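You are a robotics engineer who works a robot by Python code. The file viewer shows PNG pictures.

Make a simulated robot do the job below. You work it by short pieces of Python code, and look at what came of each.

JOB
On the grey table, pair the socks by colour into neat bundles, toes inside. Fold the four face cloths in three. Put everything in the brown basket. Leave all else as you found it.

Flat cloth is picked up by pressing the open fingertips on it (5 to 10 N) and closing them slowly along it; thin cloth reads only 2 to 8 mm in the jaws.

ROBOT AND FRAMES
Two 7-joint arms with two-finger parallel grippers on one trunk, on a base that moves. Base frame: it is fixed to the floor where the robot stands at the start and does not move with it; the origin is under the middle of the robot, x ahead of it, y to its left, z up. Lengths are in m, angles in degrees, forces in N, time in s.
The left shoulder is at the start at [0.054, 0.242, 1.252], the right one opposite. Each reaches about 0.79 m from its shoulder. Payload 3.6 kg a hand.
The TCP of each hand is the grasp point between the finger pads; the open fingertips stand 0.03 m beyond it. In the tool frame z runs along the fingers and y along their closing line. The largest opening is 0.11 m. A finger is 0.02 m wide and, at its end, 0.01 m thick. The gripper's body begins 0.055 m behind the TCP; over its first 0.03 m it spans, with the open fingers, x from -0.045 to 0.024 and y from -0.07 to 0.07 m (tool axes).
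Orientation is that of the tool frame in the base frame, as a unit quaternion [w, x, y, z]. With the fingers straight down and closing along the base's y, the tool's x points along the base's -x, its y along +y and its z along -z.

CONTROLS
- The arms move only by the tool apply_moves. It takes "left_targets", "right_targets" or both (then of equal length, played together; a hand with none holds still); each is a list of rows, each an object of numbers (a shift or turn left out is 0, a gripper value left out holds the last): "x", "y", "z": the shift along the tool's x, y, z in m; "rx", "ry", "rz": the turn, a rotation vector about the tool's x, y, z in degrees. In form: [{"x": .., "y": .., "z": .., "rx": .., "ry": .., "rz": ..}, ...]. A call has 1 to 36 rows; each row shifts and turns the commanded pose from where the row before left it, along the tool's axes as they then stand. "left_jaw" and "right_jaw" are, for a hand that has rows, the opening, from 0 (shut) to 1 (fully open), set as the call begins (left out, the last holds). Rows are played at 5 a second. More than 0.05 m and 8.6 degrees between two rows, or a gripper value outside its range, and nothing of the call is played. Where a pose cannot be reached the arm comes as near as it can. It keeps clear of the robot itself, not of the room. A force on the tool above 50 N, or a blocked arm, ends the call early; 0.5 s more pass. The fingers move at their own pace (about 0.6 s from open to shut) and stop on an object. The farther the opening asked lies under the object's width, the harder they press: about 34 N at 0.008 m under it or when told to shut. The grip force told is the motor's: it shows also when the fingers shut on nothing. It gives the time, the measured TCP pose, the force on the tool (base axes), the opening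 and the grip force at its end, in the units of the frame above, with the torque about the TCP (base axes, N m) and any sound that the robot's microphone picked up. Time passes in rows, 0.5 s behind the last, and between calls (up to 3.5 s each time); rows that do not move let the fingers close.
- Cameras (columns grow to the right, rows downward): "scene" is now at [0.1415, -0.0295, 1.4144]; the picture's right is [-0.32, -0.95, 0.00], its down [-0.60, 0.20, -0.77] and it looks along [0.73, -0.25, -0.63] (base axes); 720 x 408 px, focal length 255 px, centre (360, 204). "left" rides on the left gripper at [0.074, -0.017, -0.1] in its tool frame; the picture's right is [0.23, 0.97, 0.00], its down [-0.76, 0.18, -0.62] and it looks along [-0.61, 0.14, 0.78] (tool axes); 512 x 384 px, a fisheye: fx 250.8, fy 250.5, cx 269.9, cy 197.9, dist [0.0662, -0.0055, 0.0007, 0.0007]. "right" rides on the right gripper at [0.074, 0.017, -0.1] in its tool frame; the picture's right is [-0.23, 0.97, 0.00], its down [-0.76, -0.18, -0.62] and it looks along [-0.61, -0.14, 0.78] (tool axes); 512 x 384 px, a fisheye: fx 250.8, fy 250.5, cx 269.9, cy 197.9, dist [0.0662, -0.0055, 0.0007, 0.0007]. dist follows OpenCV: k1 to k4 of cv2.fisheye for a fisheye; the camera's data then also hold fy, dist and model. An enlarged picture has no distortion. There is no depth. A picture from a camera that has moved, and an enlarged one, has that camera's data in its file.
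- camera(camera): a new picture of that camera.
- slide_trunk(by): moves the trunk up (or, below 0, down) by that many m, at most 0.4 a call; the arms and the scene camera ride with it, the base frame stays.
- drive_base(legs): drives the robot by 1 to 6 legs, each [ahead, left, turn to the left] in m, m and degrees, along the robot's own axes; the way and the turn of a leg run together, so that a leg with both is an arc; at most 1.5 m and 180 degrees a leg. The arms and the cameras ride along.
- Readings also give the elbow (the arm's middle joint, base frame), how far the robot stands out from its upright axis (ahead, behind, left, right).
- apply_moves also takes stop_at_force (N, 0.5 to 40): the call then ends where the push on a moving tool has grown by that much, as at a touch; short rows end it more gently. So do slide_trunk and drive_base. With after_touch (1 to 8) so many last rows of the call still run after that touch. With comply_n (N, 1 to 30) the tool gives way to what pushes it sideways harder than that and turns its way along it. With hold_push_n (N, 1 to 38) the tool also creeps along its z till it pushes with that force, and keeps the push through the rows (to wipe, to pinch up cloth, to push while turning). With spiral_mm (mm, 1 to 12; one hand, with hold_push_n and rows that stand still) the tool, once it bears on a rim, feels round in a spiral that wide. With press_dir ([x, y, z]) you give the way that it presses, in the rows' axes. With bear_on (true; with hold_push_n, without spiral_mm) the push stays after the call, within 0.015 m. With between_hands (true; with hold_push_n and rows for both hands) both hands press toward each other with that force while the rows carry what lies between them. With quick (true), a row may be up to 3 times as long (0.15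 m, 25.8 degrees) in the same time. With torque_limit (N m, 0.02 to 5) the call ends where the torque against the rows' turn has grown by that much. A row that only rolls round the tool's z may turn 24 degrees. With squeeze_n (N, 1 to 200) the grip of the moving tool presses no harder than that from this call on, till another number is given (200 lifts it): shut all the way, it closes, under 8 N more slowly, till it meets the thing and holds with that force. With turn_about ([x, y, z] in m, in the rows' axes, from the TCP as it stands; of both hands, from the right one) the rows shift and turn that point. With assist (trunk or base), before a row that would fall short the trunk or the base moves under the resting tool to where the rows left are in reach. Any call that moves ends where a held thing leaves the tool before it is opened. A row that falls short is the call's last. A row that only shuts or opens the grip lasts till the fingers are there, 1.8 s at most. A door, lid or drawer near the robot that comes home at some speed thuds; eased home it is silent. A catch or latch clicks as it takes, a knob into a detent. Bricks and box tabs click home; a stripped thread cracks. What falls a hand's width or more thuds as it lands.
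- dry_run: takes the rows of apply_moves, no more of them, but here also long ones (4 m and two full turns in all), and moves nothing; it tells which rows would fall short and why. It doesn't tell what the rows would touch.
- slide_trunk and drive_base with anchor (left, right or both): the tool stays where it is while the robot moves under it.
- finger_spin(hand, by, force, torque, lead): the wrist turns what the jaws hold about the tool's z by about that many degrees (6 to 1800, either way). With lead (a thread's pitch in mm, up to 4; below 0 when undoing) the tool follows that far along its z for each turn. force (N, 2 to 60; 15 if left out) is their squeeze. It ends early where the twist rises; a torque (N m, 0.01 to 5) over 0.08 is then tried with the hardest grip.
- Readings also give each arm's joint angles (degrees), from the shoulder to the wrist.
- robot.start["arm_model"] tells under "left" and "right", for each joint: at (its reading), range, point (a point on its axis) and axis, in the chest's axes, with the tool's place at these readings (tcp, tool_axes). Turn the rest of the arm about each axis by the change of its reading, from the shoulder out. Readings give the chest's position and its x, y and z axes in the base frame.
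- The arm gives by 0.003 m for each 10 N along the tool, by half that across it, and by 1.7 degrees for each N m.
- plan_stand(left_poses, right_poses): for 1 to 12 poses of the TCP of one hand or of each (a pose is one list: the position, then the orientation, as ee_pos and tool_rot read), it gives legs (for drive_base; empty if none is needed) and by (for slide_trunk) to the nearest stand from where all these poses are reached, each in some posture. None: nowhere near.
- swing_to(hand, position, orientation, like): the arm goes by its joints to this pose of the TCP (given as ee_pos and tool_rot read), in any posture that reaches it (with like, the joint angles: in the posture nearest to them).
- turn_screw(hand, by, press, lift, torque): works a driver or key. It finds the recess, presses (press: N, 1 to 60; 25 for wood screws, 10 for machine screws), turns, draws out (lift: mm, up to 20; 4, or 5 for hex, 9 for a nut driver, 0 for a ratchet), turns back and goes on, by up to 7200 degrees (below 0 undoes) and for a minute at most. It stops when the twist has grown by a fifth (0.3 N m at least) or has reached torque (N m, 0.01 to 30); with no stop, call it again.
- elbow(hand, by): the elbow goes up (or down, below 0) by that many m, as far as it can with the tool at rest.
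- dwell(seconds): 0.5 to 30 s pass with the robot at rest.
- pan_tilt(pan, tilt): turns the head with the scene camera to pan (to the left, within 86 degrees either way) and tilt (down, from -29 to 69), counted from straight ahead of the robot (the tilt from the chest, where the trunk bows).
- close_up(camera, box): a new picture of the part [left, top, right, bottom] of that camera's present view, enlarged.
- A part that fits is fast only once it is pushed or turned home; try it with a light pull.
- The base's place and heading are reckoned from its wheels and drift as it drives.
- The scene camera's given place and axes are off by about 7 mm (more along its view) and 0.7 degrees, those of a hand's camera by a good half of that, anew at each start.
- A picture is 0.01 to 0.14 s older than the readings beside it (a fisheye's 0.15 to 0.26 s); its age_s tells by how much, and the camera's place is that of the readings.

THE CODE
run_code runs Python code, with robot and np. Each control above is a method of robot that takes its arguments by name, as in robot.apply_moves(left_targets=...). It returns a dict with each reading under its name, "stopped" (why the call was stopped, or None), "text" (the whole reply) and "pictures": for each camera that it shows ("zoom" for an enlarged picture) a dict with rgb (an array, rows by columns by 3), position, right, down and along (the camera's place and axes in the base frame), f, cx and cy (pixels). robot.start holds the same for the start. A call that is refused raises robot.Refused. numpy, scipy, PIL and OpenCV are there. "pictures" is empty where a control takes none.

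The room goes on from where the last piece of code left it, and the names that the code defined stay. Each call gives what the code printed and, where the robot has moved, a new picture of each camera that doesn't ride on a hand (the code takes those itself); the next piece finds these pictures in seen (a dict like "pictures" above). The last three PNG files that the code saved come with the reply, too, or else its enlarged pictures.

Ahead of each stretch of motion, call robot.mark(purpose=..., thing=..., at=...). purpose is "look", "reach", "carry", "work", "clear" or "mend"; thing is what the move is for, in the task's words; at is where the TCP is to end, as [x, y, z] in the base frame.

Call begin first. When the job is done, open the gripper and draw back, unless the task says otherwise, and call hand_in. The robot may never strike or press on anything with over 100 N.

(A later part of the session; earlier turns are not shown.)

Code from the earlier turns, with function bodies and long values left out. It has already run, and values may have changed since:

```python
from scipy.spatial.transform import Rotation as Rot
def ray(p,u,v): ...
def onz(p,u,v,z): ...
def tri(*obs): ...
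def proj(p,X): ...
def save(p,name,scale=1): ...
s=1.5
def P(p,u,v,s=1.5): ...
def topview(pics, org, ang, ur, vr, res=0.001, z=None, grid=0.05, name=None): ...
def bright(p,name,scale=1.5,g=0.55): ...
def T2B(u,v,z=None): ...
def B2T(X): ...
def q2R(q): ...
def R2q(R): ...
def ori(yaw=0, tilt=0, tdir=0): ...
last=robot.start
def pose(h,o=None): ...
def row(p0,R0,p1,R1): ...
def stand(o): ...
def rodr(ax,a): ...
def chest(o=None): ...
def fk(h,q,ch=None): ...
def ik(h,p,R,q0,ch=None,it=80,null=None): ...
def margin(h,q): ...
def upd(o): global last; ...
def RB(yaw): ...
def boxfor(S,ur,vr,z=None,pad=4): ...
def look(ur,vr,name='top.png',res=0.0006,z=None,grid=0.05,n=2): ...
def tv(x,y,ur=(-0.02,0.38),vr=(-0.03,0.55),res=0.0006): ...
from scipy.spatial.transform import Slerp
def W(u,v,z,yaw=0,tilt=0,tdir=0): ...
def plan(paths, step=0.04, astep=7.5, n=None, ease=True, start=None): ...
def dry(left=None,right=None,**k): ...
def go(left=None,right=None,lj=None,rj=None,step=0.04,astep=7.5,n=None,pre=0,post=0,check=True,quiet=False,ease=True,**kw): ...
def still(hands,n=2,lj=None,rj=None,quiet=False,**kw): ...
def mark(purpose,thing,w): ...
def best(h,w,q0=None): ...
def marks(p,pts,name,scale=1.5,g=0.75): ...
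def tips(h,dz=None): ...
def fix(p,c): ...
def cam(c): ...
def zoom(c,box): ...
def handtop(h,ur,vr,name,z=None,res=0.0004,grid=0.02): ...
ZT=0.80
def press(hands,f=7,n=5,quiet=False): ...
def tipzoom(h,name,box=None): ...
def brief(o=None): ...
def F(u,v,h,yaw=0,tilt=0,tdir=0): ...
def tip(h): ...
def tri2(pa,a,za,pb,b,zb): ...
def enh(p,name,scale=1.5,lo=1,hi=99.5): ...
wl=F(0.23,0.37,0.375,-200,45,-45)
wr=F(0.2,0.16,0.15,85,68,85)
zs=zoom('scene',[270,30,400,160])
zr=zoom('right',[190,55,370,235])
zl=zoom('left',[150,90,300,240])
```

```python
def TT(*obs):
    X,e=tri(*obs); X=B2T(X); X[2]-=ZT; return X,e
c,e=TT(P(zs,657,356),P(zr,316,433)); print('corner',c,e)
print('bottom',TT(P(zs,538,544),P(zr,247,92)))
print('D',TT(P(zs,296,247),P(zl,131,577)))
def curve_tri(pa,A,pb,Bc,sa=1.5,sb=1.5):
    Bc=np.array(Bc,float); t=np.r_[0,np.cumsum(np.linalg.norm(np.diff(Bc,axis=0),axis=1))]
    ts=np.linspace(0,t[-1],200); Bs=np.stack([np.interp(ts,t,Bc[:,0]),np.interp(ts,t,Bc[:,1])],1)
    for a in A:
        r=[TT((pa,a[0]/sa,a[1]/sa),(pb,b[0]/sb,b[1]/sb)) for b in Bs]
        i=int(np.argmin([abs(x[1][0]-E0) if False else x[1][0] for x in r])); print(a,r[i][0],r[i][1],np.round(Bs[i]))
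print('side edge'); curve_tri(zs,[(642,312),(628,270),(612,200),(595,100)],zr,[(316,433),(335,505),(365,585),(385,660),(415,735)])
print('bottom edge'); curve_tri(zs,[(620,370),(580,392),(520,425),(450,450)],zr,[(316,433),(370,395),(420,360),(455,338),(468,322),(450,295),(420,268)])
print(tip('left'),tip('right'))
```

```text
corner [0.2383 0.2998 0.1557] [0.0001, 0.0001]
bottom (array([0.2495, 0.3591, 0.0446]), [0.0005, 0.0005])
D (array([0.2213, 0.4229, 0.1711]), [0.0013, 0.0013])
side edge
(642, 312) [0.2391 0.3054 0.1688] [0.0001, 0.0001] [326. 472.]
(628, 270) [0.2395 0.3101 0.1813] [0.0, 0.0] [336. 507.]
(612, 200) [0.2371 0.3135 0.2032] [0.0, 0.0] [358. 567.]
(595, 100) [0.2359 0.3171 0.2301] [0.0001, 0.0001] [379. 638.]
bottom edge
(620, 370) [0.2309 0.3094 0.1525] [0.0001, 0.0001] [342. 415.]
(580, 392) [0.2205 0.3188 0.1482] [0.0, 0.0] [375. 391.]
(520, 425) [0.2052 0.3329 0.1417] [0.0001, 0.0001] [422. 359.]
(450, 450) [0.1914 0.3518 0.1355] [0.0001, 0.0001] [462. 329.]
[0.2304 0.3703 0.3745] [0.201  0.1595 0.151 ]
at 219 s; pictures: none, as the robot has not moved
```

```python
g=np.array([0.226,0.3225,0.1645]); d=np.array([-0.509,0.814,-0.276])
def Fv(X,yaw,tilt,tdir): return F(X[0],X[1],X[2],yaw,tilt,tdir)
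mark('reach','second corner of the green cloth',Fv(g,122,74,122))
o=go(right=[Fv(g-0.095*d,112,72,112),Fv(g-0.04*d,122,74,122)],rj=0.028,step=0.03)
marks(cam('right'),[T2B(c[0],c[1],c[2]+ZT)],'r0.png'); 
o=go(right=[Fv(g,122,74,122)],step=0.015)
tipzoom('right','r.png'); enh(zoom('scene',[270,30,430,160]),'s.png')
```

```text
left T [0.2153 0.3852 1.1959] w 0.0024 gf 33.9 F [-1.6, -0.7, 2.3] q [ 119   46  -50   95  142 -112 -116] el [-0.03  0.61  1.12]
right T [0.2609 0.2665 0.984 ] w 0.0282 gf 0.1 F [-0.5, 0.3, 0.9] q [ 86  12 -54  69 150 -89 -37] el [ 0.18 -0.1   0.95]
t 221.2 stopped None
left T [0.2154 0.3854 1.1957] w 0.0024 gf 33.6 F [-1.6, -0.9, 1.9] q [ 119   46  -50   95  142 -112 -116] el [-0.03  0.61  1.12]
right T [0.2414 0.2977 0.9714] w 0.0282 gf 0.1 F [-1.1, 0.4, 0.8] q [ 84   8 -54  70 145 -84 -38] el [ 0.18 -0.08  0.94]
t 222.8 stopped None
at 223 s; pictures: scene, r0.png, r.png, s.png
```

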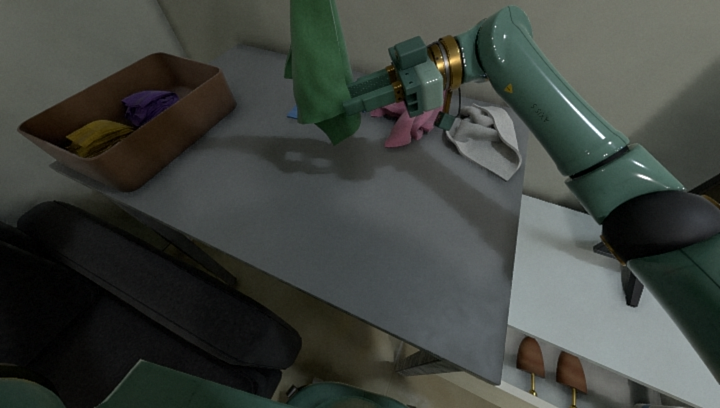

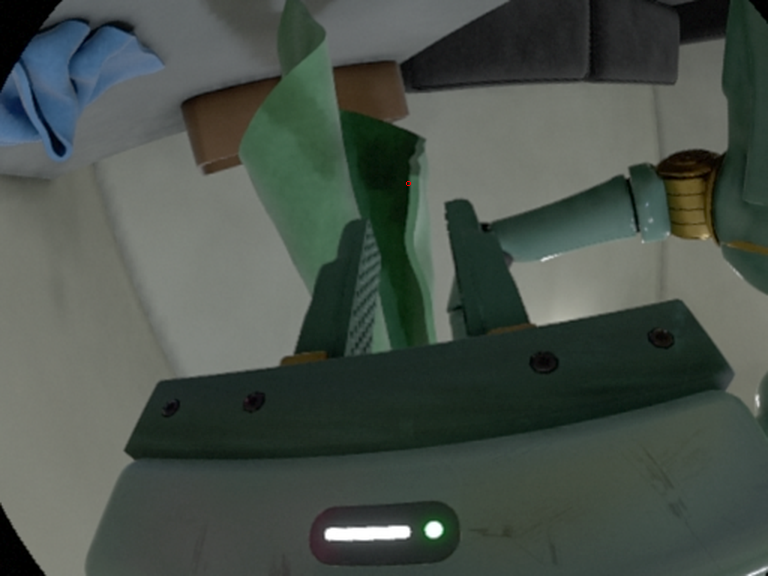

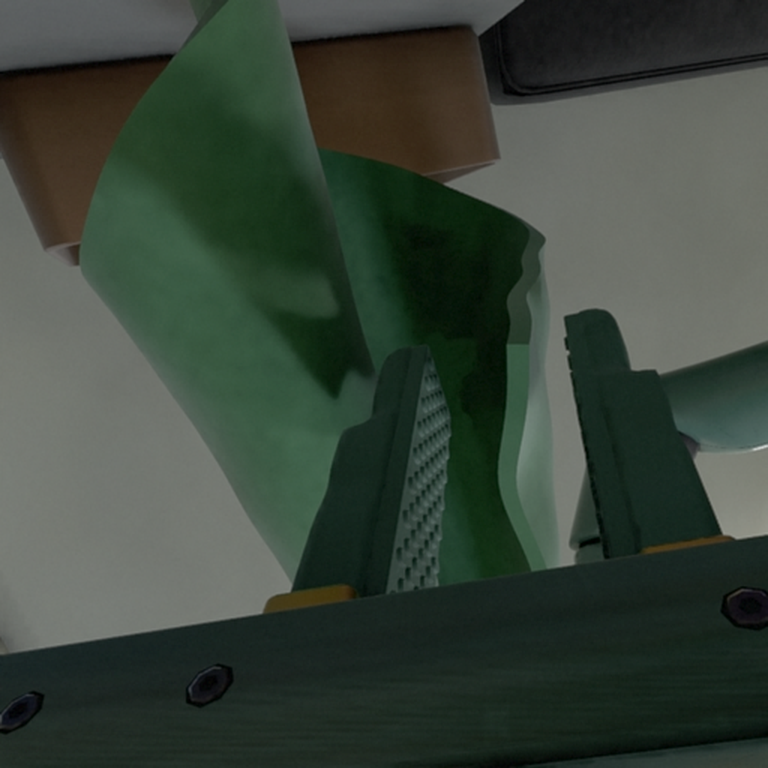

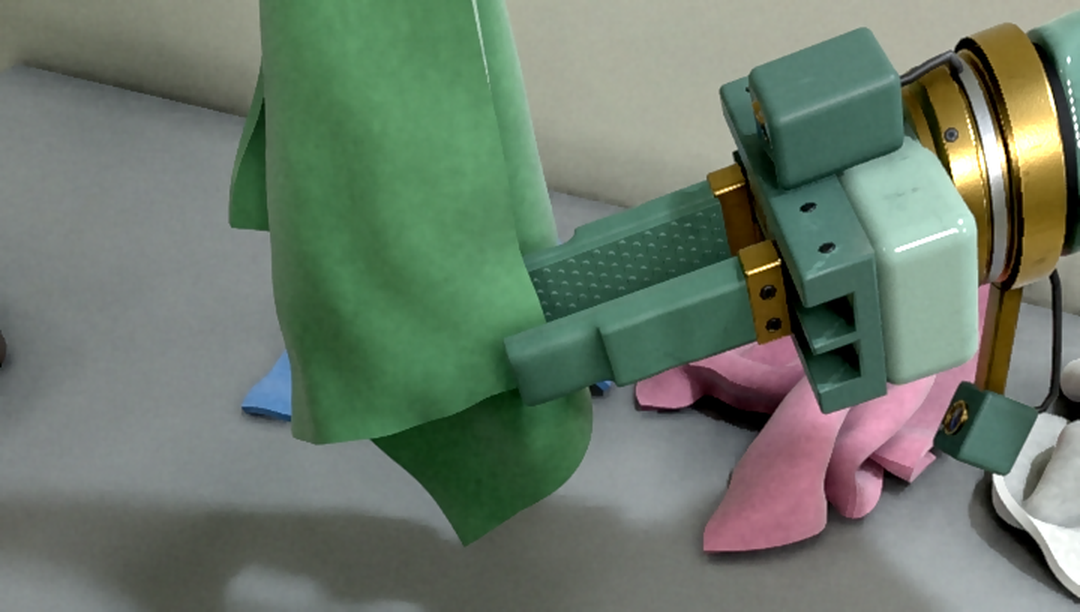

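```python
o=still(['right'],n=3,rj=0,squeeze_n=30)
tipzoom('right','r0.png')
a=tip('left'); b=tip('right'); print(np.linalg.norm(a-b))
def bridge(mid1,dist,Rl,Rr,K=4,azim=90):
    a=tip('left'); b=tip('right'); m0=(a+b)/2; d0=(a-b); L0=np.linalg.norm(d0); d0/=L0
    d1=np.array([np.cos(np.radians(azim)),np.sin(np.radians(azim)),0]); om=np.arccos(np.clip(d0@d1,-1,1))
    sl=Slerp([0,1],Rot.concatenate([pose('left')[1],Rl])); sr=Slerp([0,1],Rot.concatenate([pose('right')[1],Rr]))
    wl=[];wr=[]
    for t in np.linspace(0,1,K+1)[1:]:
        dd=(np.sin((1-t)*om)*d0+np.sin(t*om)*d1)/np.sin(om); Lt=(1-t)*L0+t*dist-0.012*np.sin(np.pi*t); m=(1-t)*m0+t*np.array(mid1)
        for w,X,R_ in ((wl,m+dd*Lt/2,sl(t)),(wr,m-dd*Lt/2,sr(t))):
            w.append((T2B(X[0],X[1],X[2]+ZT)-R_.apply([0,0,0.03]),R_))
    return wl,wr
if last['right_gripper_width']>0.0015:
    wl,wr=bridge((0.27,0.205,0.28),0.21,ori(-90,36,-50),ori(90,30,20))
    mark('work','green cloth',wl[-1])
    o=go(left=wl,right=wr,step=0.03,astep=7.5,post=3)
    marks(cam('left'),[],'l.png'); marks(zoom('scene',[230,0,590,204]),[],'s.png')
```

```text
left T [0.2154 0.3854 1.1956] w 0.0024 gf 34.5 F [-1.6, -0.9, 2.0] q [ 119   46  -50   95  142 -112 -116] el [-0.03  0.61  1.12]
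right T [0.2411 0.2979 0.9721] w 0.0027 gf 33.7 F [-0.8, 0.1, 0.4] q [ 84   9 -54  71 144 -84 -38] el [ 0.18 -0.08  0.94]
t 224.7 stopped None
0.21599153921684772
left T [0.2584 0.3232 1.1044] w 0.0024 gf 33.5 F [-1.8, -0.6, 2.0] q [128  42 -80  95 137 -90 -16] el [-0.01  0.58  1.14]
right T [0.2561 0.095  1.107 ] w 0.0027 gf 34.5 F [-1.0, 0.2, 0.2] q [ 138   33  -84  107  131 -112   33] el [ 0.14 -0.21  1.19]
t 228.8 stopped None
at 229 s; pictures: scene, r0.png, l.png, s.png
```

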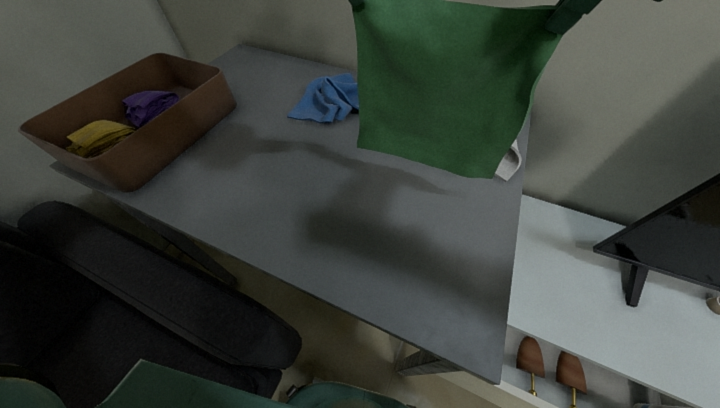

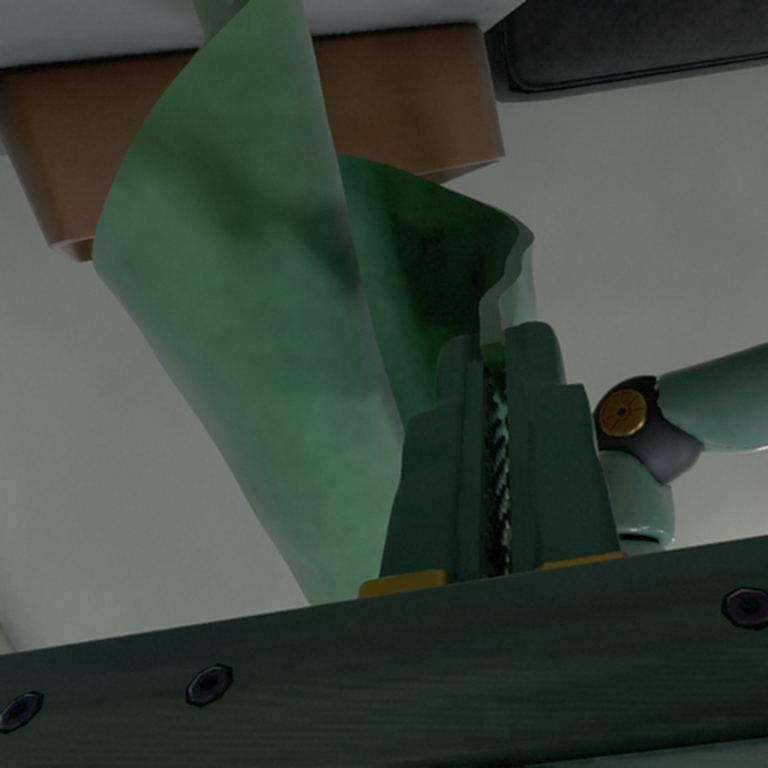

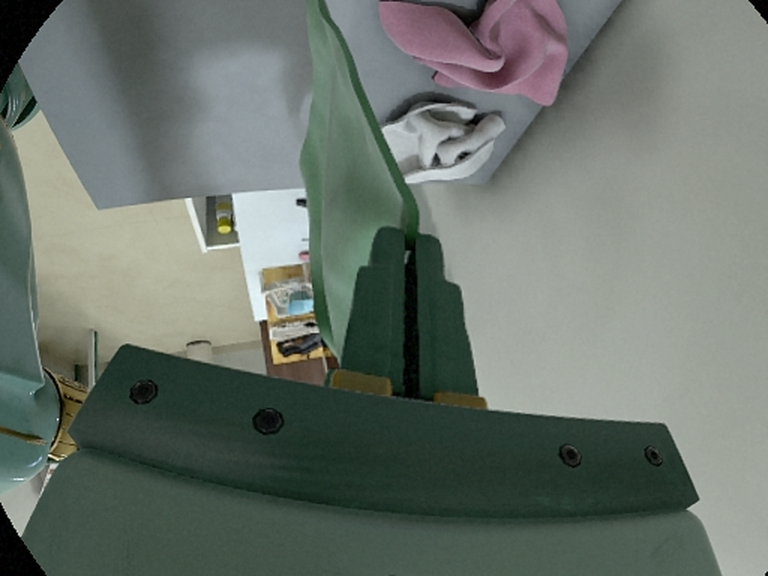

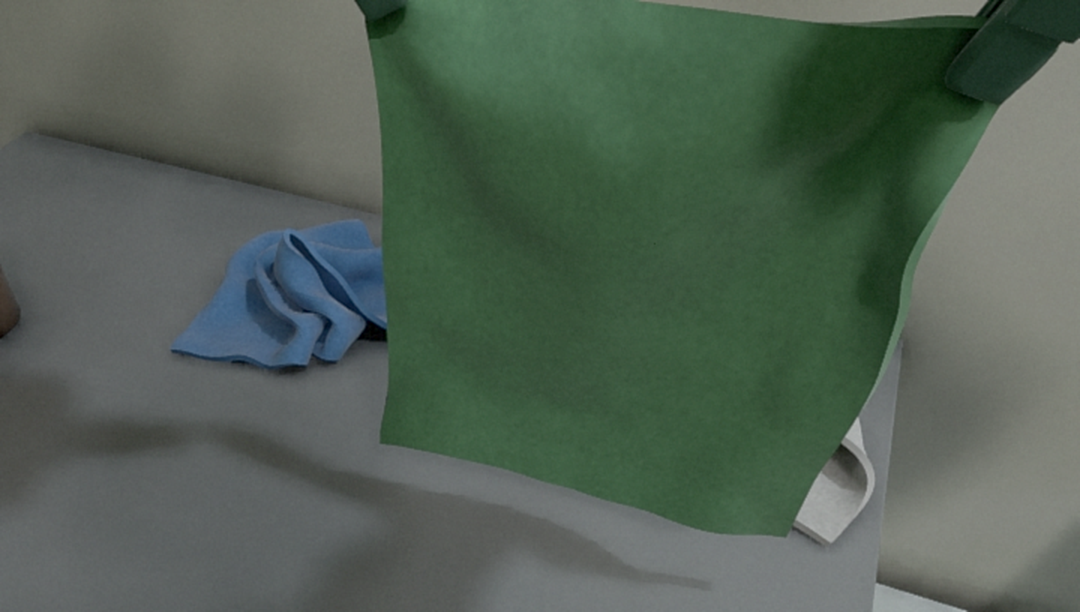

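```python
def onu(p,px,py,u):
    o,d=ray(p,px,py); oT=B2T(o); dT=B2T(o+d)-oT; X=oT+dT*(u-oT[0])/dT[0]; X[2]-=ZT; return X
zs=zoom('scene',[230,0,590,204])
for n,uv in dict(bl=(381,443),br=(788,535),bm=(580,492),topmid=(700,6),tr=(985,15),rtip=(975,92),ltip=(380,18)).items(): print(n,onu(zs,uv[0]/s,uv[1]/s,0.27))
print(tip('left'),tip('right'))
marks(cam('right'),[],'r.png');
```

```text
bl [0.27   0.3207 0.0377]
br [0.27   0.0739 0.0655]
bm [0.27   0.1884 0.0494]
topmid [0.27   0.1953 0.2877]
tr [0.27   0.1094 0.2961]
rtip [0.27   0.1009 0.2762]
ltip [0.27   0.3187 0.2683]
[0.2697 0.3097 0.2801] [0.2702 0.1001 0.281 ]
at 229 s; pictures: r.png
```

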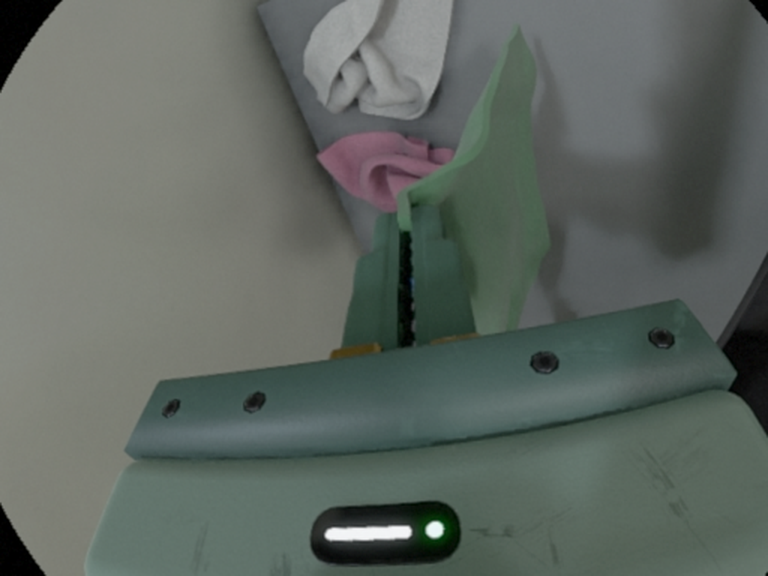

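```python
def G(h,u,v,z,a,b,yaw=None):
    sg=-1 if h=='left' else 1
    x=np.tan(np.radians(a)); y=sg*np.tan(np.radians(b))
    return F(u,v,z,sg*90 if yaw is None else yaw,np.degrees(np.arctan(np.hypot(x,y))),np.degrees(np.arctan2(y,x)))
def both(ws,vl,vr,bl=20,br=10,**k):
    return go(left=[G('left',u,vl,z,a,bl) for u,z,a in ws],right=[G('right',u,vr,z,a,br) for u,z,a in ws],**k)
mark('work','green cloth',G('left',0.09,0.311,0.08,0,20))
o=both([(0.305,0.25,28),(0.275,0.213,26),(0.21,0.155,18),(0.14,0.105,7),(0.09,0.08,0)],0.311,0.099,bl=24,step=0.022)
_=look((0.02,0.40),(0.0,0.42),res=0.0005,z=0.806,grid=0.02,n=2)
marks(cam('left'),[],'l.png'); marks(cam('right'),[],'r.png');
```

```text
left T [0.0895 0.3218 0.9076] w 0.0024 gf 33.8 F [-0.9, -0.6, 0.5] q [116  59 -92 132 132 -82  -6] el [-0.07  0.64  1.08]
right T [0.0909 0.0939 0.9091] w 0.0027 gf 34.1 F [-0.6, 0.0, 0.4] q [120  34 -91 137 125 -92  51] el [ 0.17 -0.22  1.11]
t 232.9 stopped None
at 233 s; pictures: scene, top.png, l.png, r.png
```

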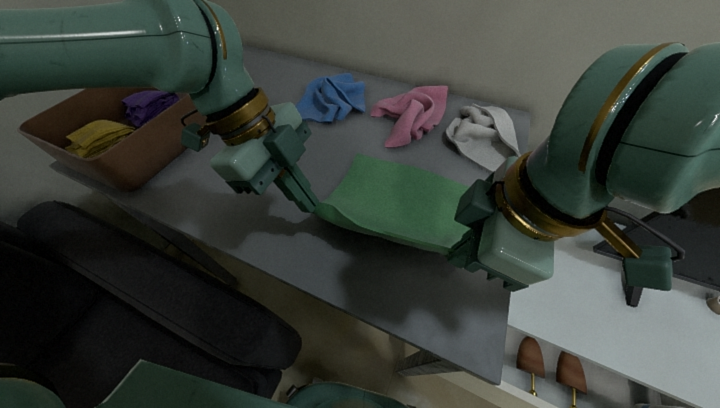

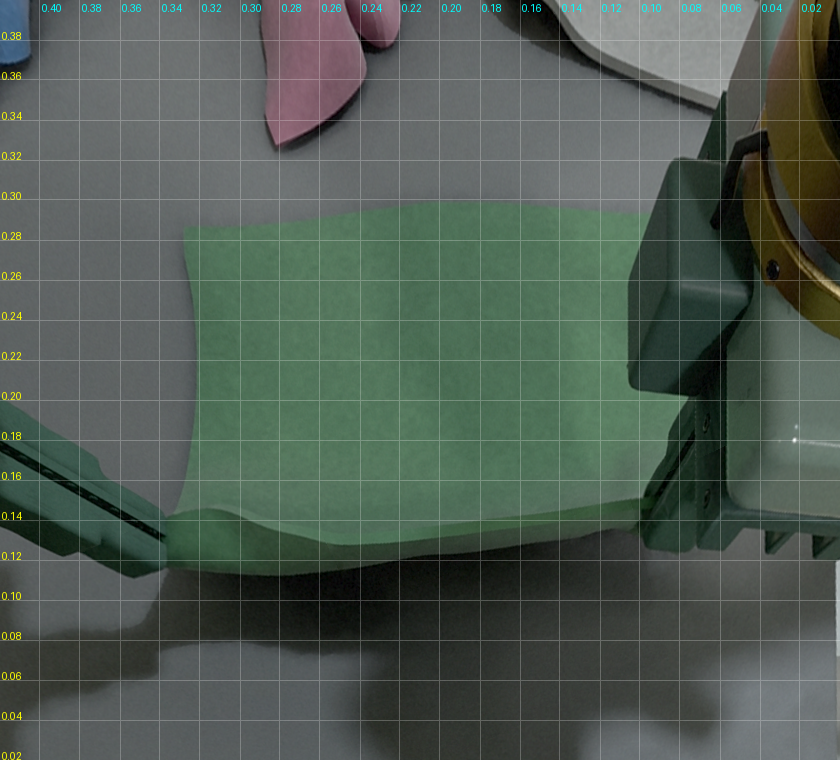

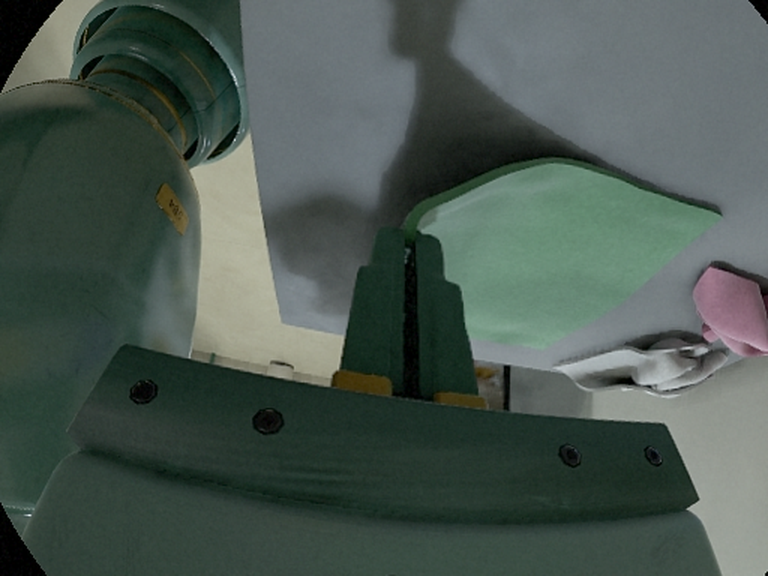

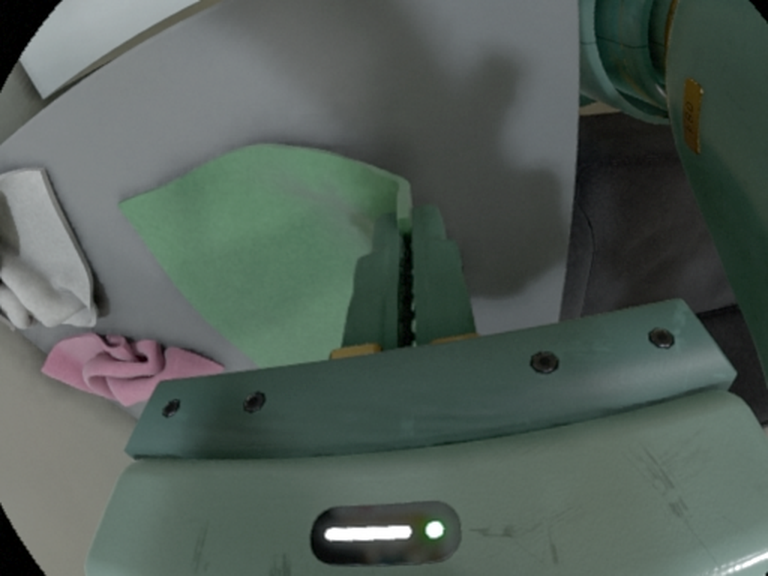

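```python
L=cam('left');R=cam('right')
cl=B2T(onz(L,722/s,213/s,0.806)); cr=B2T(onz(R,121/s,205/s,0.804)); print(cl,cr)
ws=[(0.118,0.072,-4),(0.152,0.052,-14),(0.174,0.020,-25)]
mark('work','green cloth',G('left',0.174,0.311,0.02,-25,20))
o=go(left=[G('left',u,0.311,z,a,20) for u,z,a in ws],right=[G('right',u+0.005,0.099,z,a,10) for u,z,a in ws],step=0.016)
_=look((0.02,0.40),(0.0,0.42),res=0.0005,z=0.806,grid=0.02,n=2)
marks(cam('left'),[],'l.png'); marks(cam('right'),[],'r.png');
```

```text
[0.2929 0.33   0.806 ] [0.2842 0.0767 0.804 ]
left T [0.1871 0.3201 0.8457] w 0.0024 gf 33.7 F [-0.7, 0.1, -0.8] q [ 109   33 -100   88  156 -105  -17] el [0.04 0.56 1.05]
right T [0.191  0.0952 0.8462] w 0.0027 gf 33.9 F [-0.9, 0.4, 0.0] q [ 104   34  -92  101  144 -100   16] el [ 0.18 -0.21  1.03]
t 235.3 stopped None
at 235 s; pictures: scene, top.png, l.png, r.png
```

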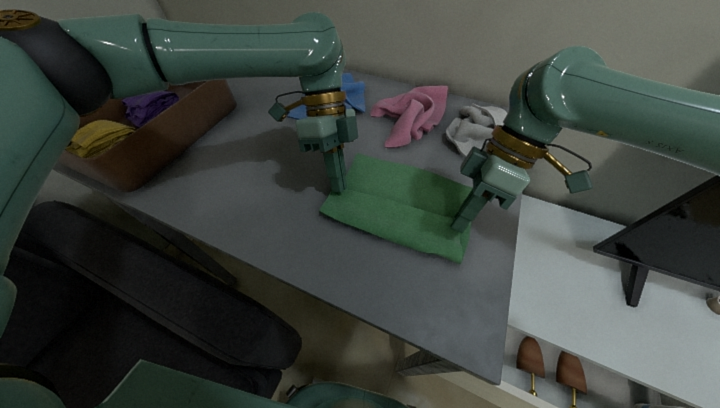

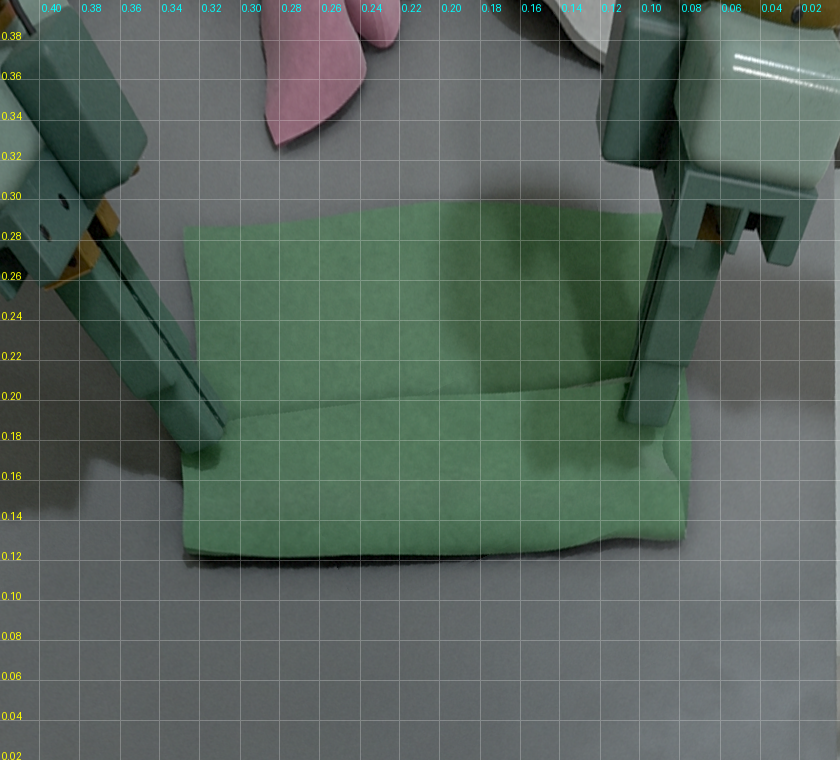

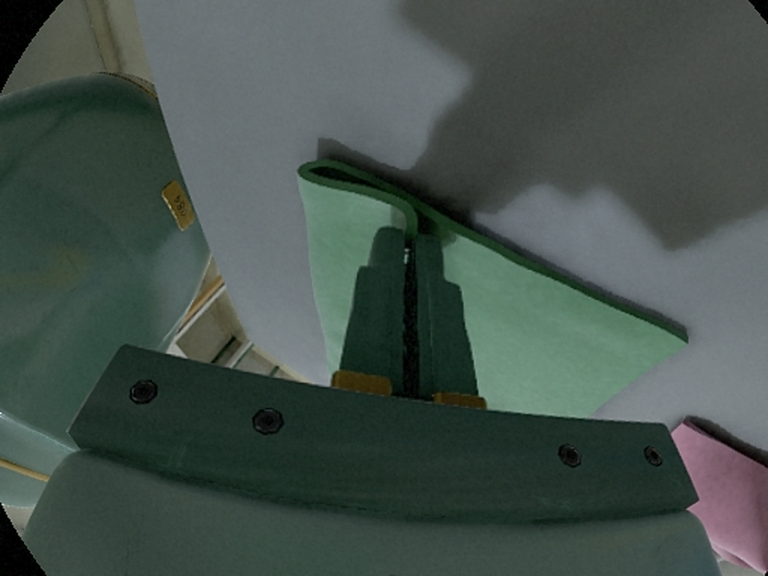

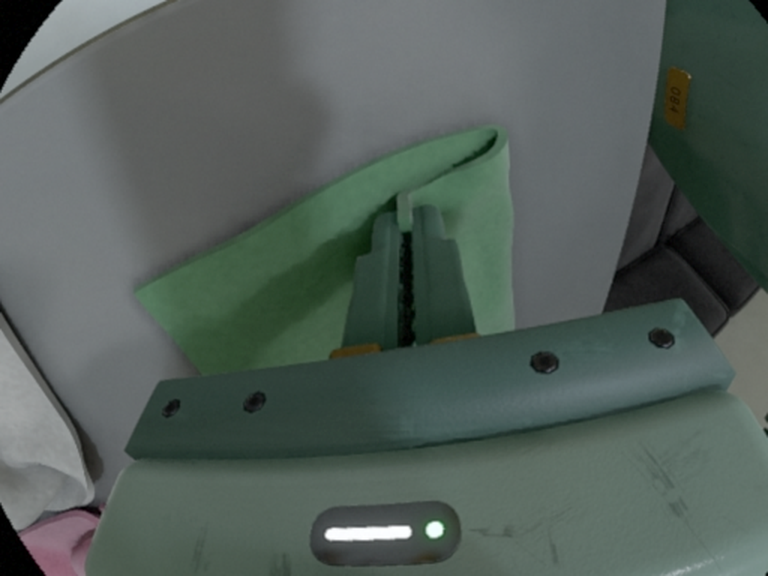

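```python
mark('reach','far corners of the green cloth',G('left',0.284,0.314,0.003,0,0))
o=still(['left','right'],n=2,lj=0.03,rj=0.03,quiet=True)
o=go(left=[G('left',0.198,0.316,0.05,-22,16),G('left',0.245,0.316,0.055,-9,7),G('left',0.282,0.314,0.035,0,0)],right=[G('right',0.203,0.096,0.05,-22,8),G('right',0.245,0.094,0.055,-9,3),G('right',0.277,0.093,0.035,0,0)],step=0.03)
_=handtop('left',(0.10,0.34),(0.24,0.38),'l.png',z=0.806,res=0.0004); _=handtop('right',(0.10,0.34),(0.03,0.17),'r.png',z=0.804,res=0.0004)
_=look((0.02,0.40),(0.0,0.42),res=0.0005,z=0.806,grid=0.02,n=2)
```

```text
left T [0.2827 0.3143 0.8652] w 0.0303 gf 0.0 F [0.2, -0.3, 0.2] q [ 116   22 -102   82  130 -100  -12] el [0.07 0.5  1.09]
right T [0.2772 0.0932 0.8644] w 0.0299 gf 0.0 F [-1.0, 0.1, 0.1] q [ 112   28  -95   95  127 -105   21] el [ 0.19 -0.18  1.07]
t 237.9 stopped None
at 238 s; pictures: scene, l.png, r.png, top.png
```

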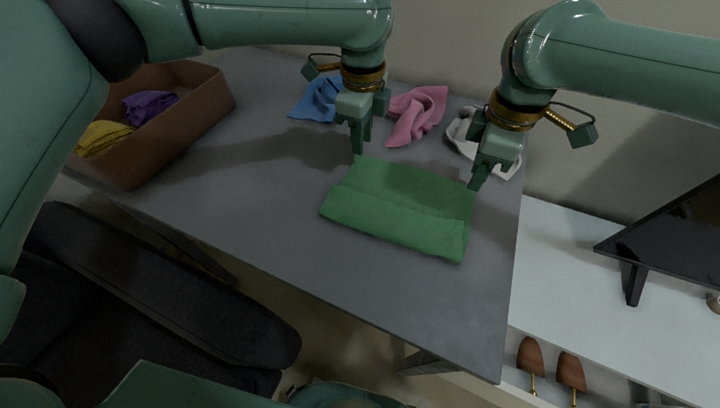

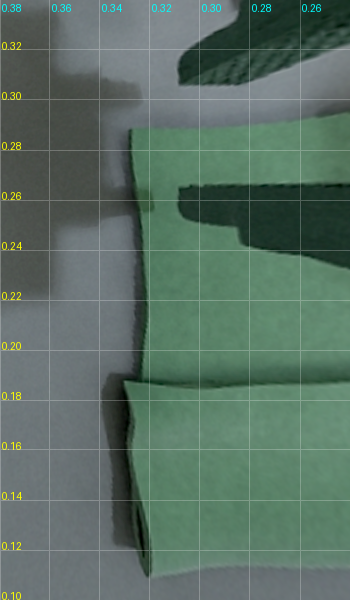

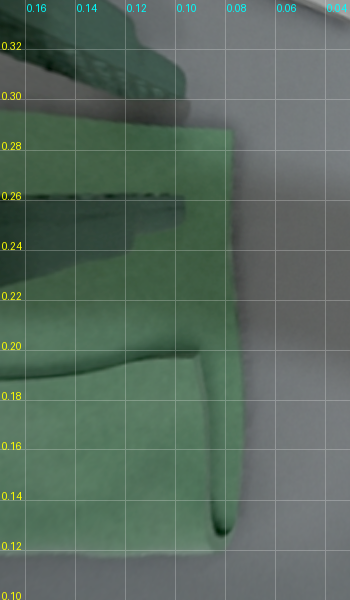

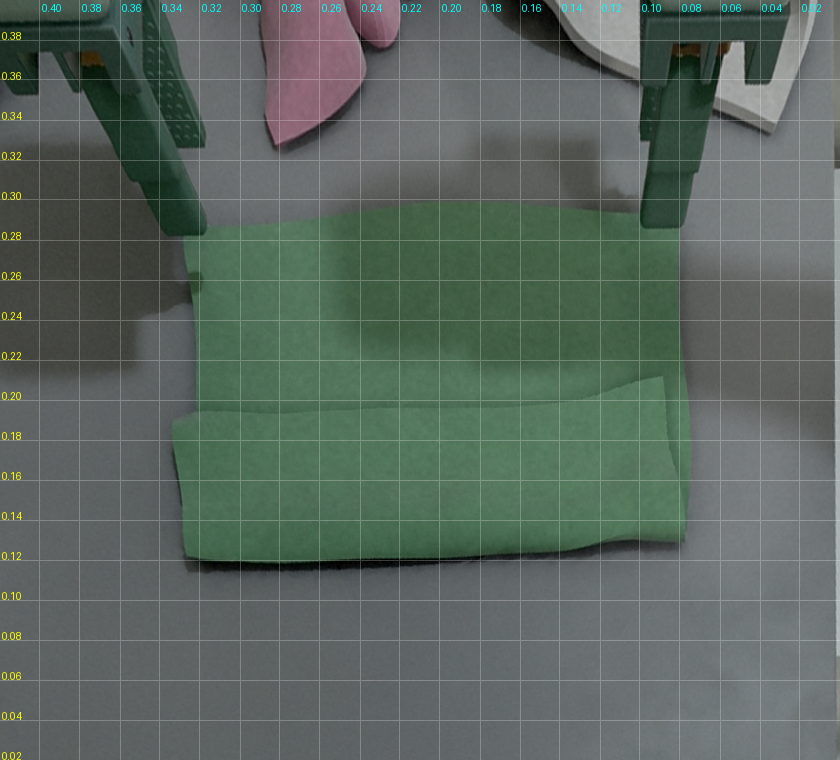

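```python
o=go(left=[G('left',0.280,0.312,0.013,0,0)],right=[G('right',0.280,0.093,0.012,0,0)],step=0.02,quiet=True)
press(['left','right'],f=7,n=4)
o=still(['left','right'],n=4,lj=0,rj=0,hold_push_n=7,squeeze_n=30)
tipzoom('left','l.png'); tipzoom('right','r.png')
_=look((0.02,0.40),(0.0,0.42),res=0.0005,z=0.806,grid=0.02,n=2)
```

```text
left T [0.2797 0.312  0.8357] w 0.0303 gf 0.0 F [1.1, -1.8, 5.9] q [ 112   23 -102   83  125  -96  -12] el [0.07 0.51 1.07]
right T [0.2802 0.0926 0.8336] w 0.0296 gf 0.0 F [0.4, 0.4, 5.0] q [ 108   28  -95   95  122 -102   20] el [ 0.19 -0.18  1.05]
t 239.8 stopped None
left T [0.2792 0.3116 0.8355] w 0.0044 gf 27.8 F [-0.8, -1.0, 7.7] q [ 112   23 -102   83  125  -96  -12] el [0.07 0.51 1.07]
right T [0.2789 0.0935 0.8343] w 0.0027 gf 34.1 F [-1.4, 1.6, 5.6] q [ 108   28  -95   95  122 -102   20] el [ 0.19 -0.18  1.05]
t 241.7 stopped None
at 242 s; pictures: scene, l.png, r.png, top.png
```

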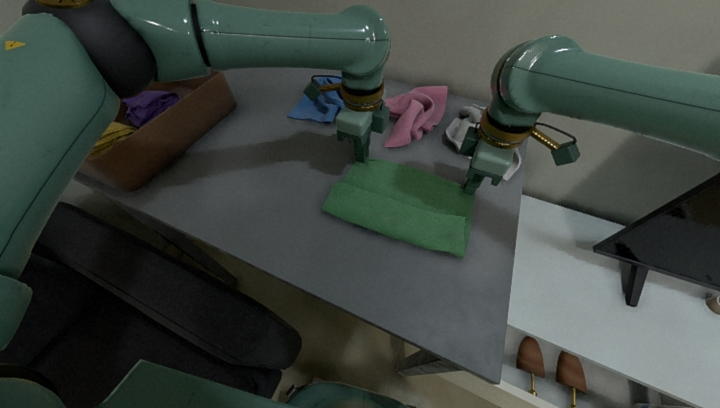

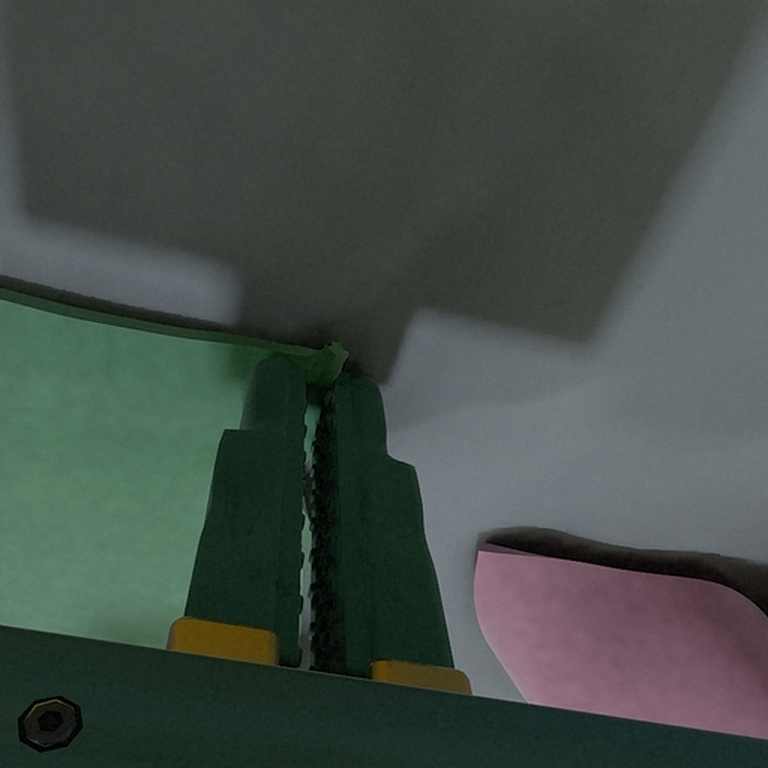

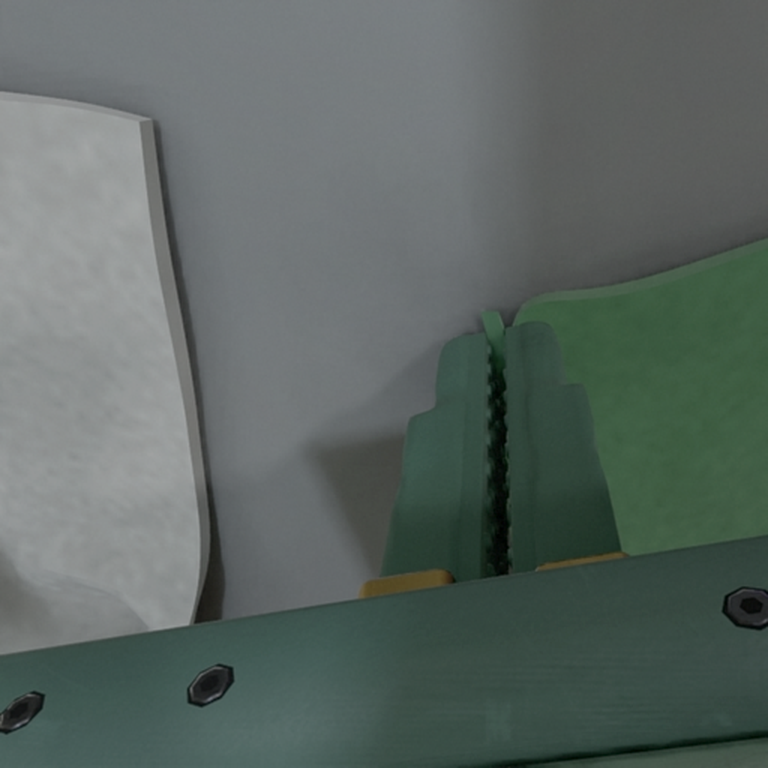

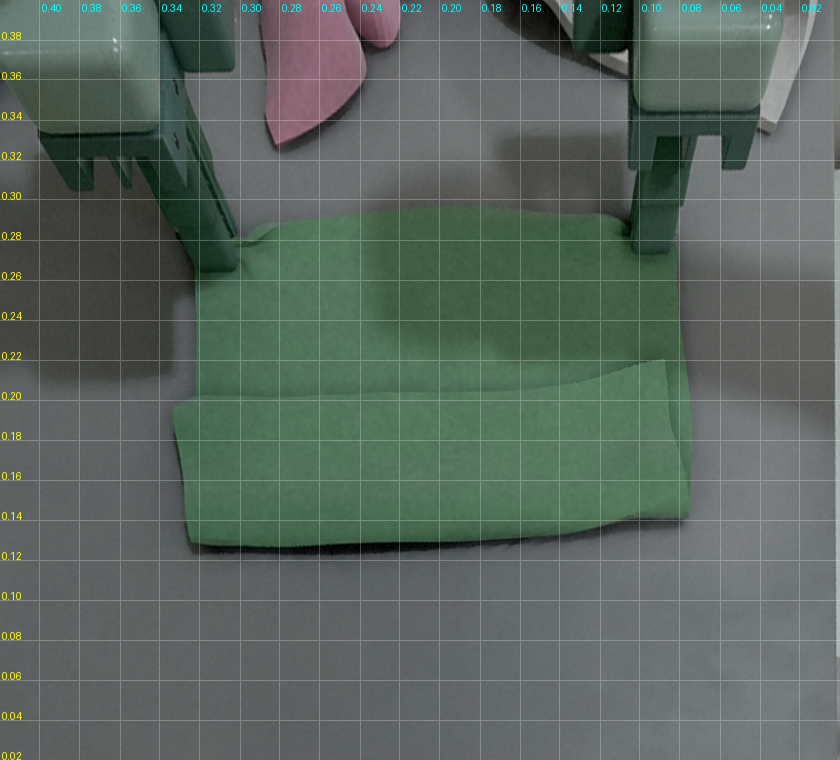

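```python
ws=[(0.266,0.036,0),(0.232,0.064,5),(0.198,0.068,11),(0.165,0.052,17),(0.146,0.027,22)]
mark('work','green cloth',G('left',0.146,0.312,0.027,22,0))
o=go(left=[G('left',u,0.313,z,a,0) for u,z,a in ws],right=[G('right',u+0.007*min(1,i/3),0.0925,z,a,0) for i,(u,z,a) in enumerate(ws)],step=0.018)
_=look((0.02,0.40),(0.0,0.42),res=0.0005,z=0.812,grid=0.02,n=2)
tipzoom('left','l.png',[150,30,450,330]); tipzoom('right','r.png',[100,30,400,330]);
```

```text
left T [0.1354 0.3126 0.852 ] w 0.0037 gf 26.1 F [-0.9, -1.6, 1.4] q [ 119   42 -107  137   94  -91   26] el [0.   0.59 1.09]
right T [0.1433 0.0919 0.8518] w 0.0024 gf 34.1 F [-0.8, 0.5, 0.2] q [ 120   24 -106  136  104 -104   66] el [ 0.19 -0.16  1.11]
t 244.8 stopped None
at 245 s; pictures: scene, top.png, l.png, r.png
```

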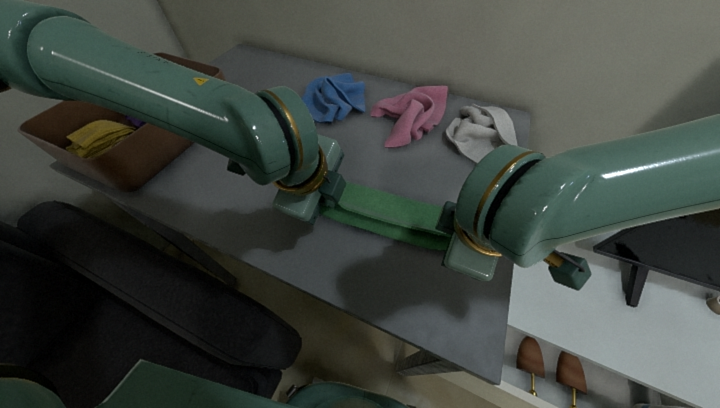

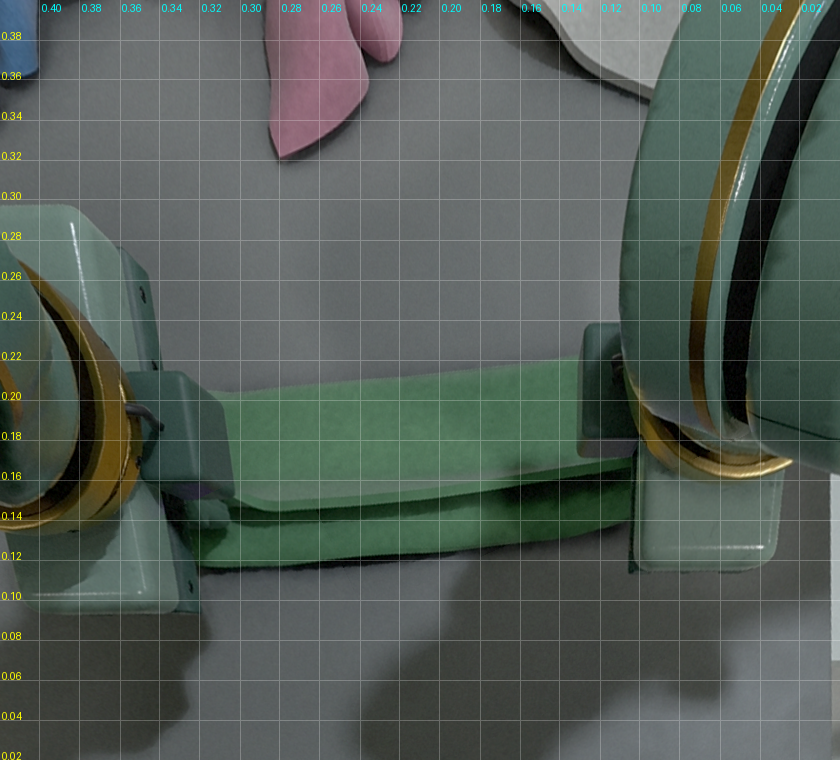

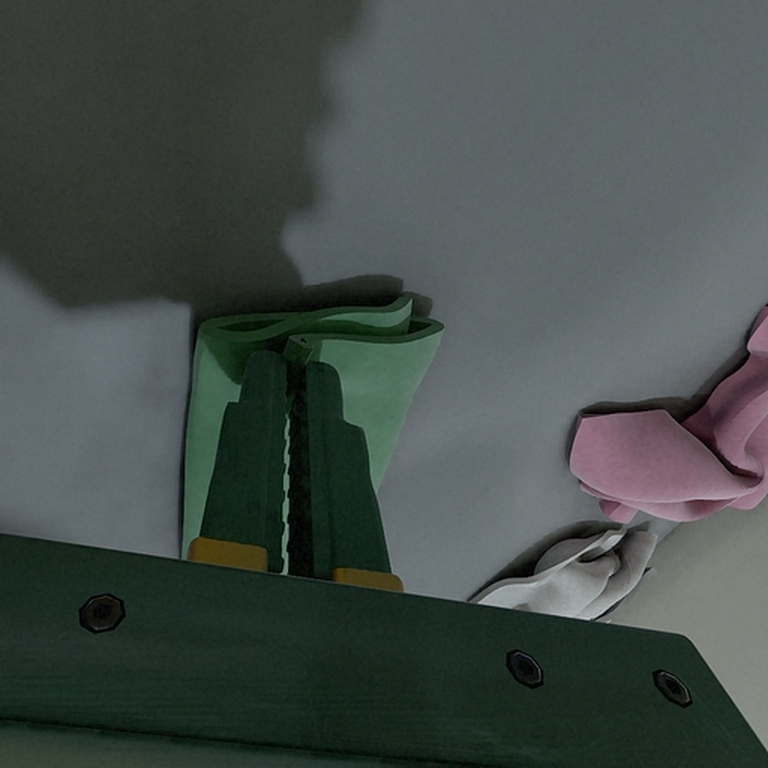

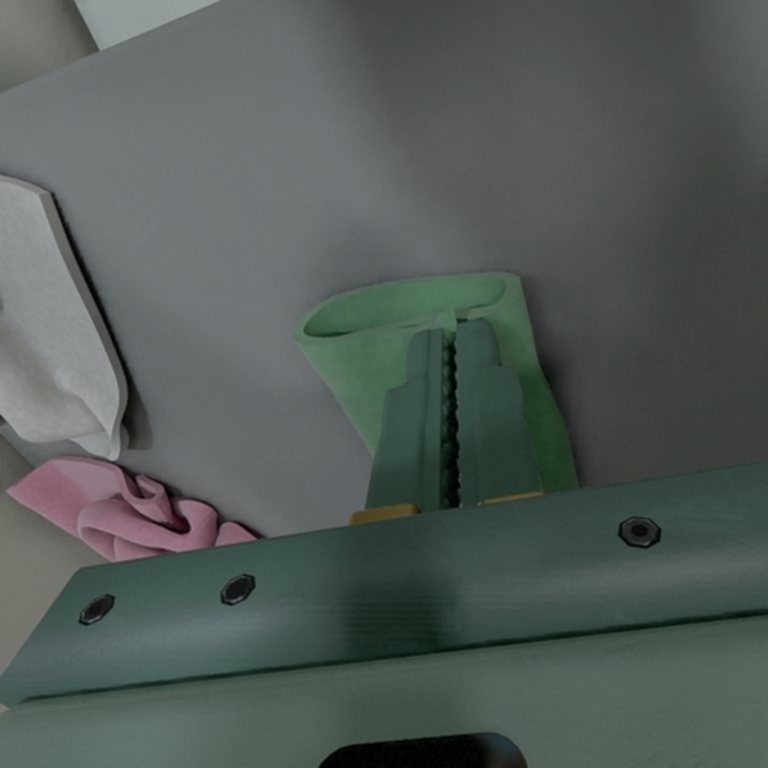

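```python
o=go(left=[G('left',0.139,0.313,0.022,22,0)],right=[G('right',0.147,0.0925,0.022,22,0)],quiet=True)
mark('clear','green cloth',G('left',0.165,0.205,0.06,0,0))
o=still(['left','right'],n=2,lj=0.028,rj=0.028,quiet=True)
o=go(left=[G('left',0.125,0.315,0.055,16,0),G('left',0.145,0.28,0.075,6,0),G('left',0.165,0.225,0.075,0,0,-94)],right=[G('right',0.133,0.09,0.055,16,0),G('right',0.16,0.04,0.10,6,4),G('right',0.2,-0.03,0.14,0,10)],step=0.035)
_=look((0.04,0.30),(0.02,0.38),res=0.0004,z=0.812,grid=0.02,n=2)
marks(cam('left'),[],'l.png'); marks(zoom('scene',[300,160,490,280]),[],'s.png');
```

```text
left T [0.1647 0.2247 0.9041] w 0.0279 gf 0.0 F [0.1, -0.5, 0.0] q [ 125   20 -101  109  134  -96   10] el [0.06 0.49 1.14]
right T [ 0.2    -0.0351  0.9702] w 0.0286 gf 0.1 F [-1.2, 0.5, 0.6] q [ 125   60  -89  123  144 -108   20] el [ 0.1  -0.34  1.1 ]
t 248.1 stopped None
at 248 s; pictures: scene, top.png, l.png, s.png
```

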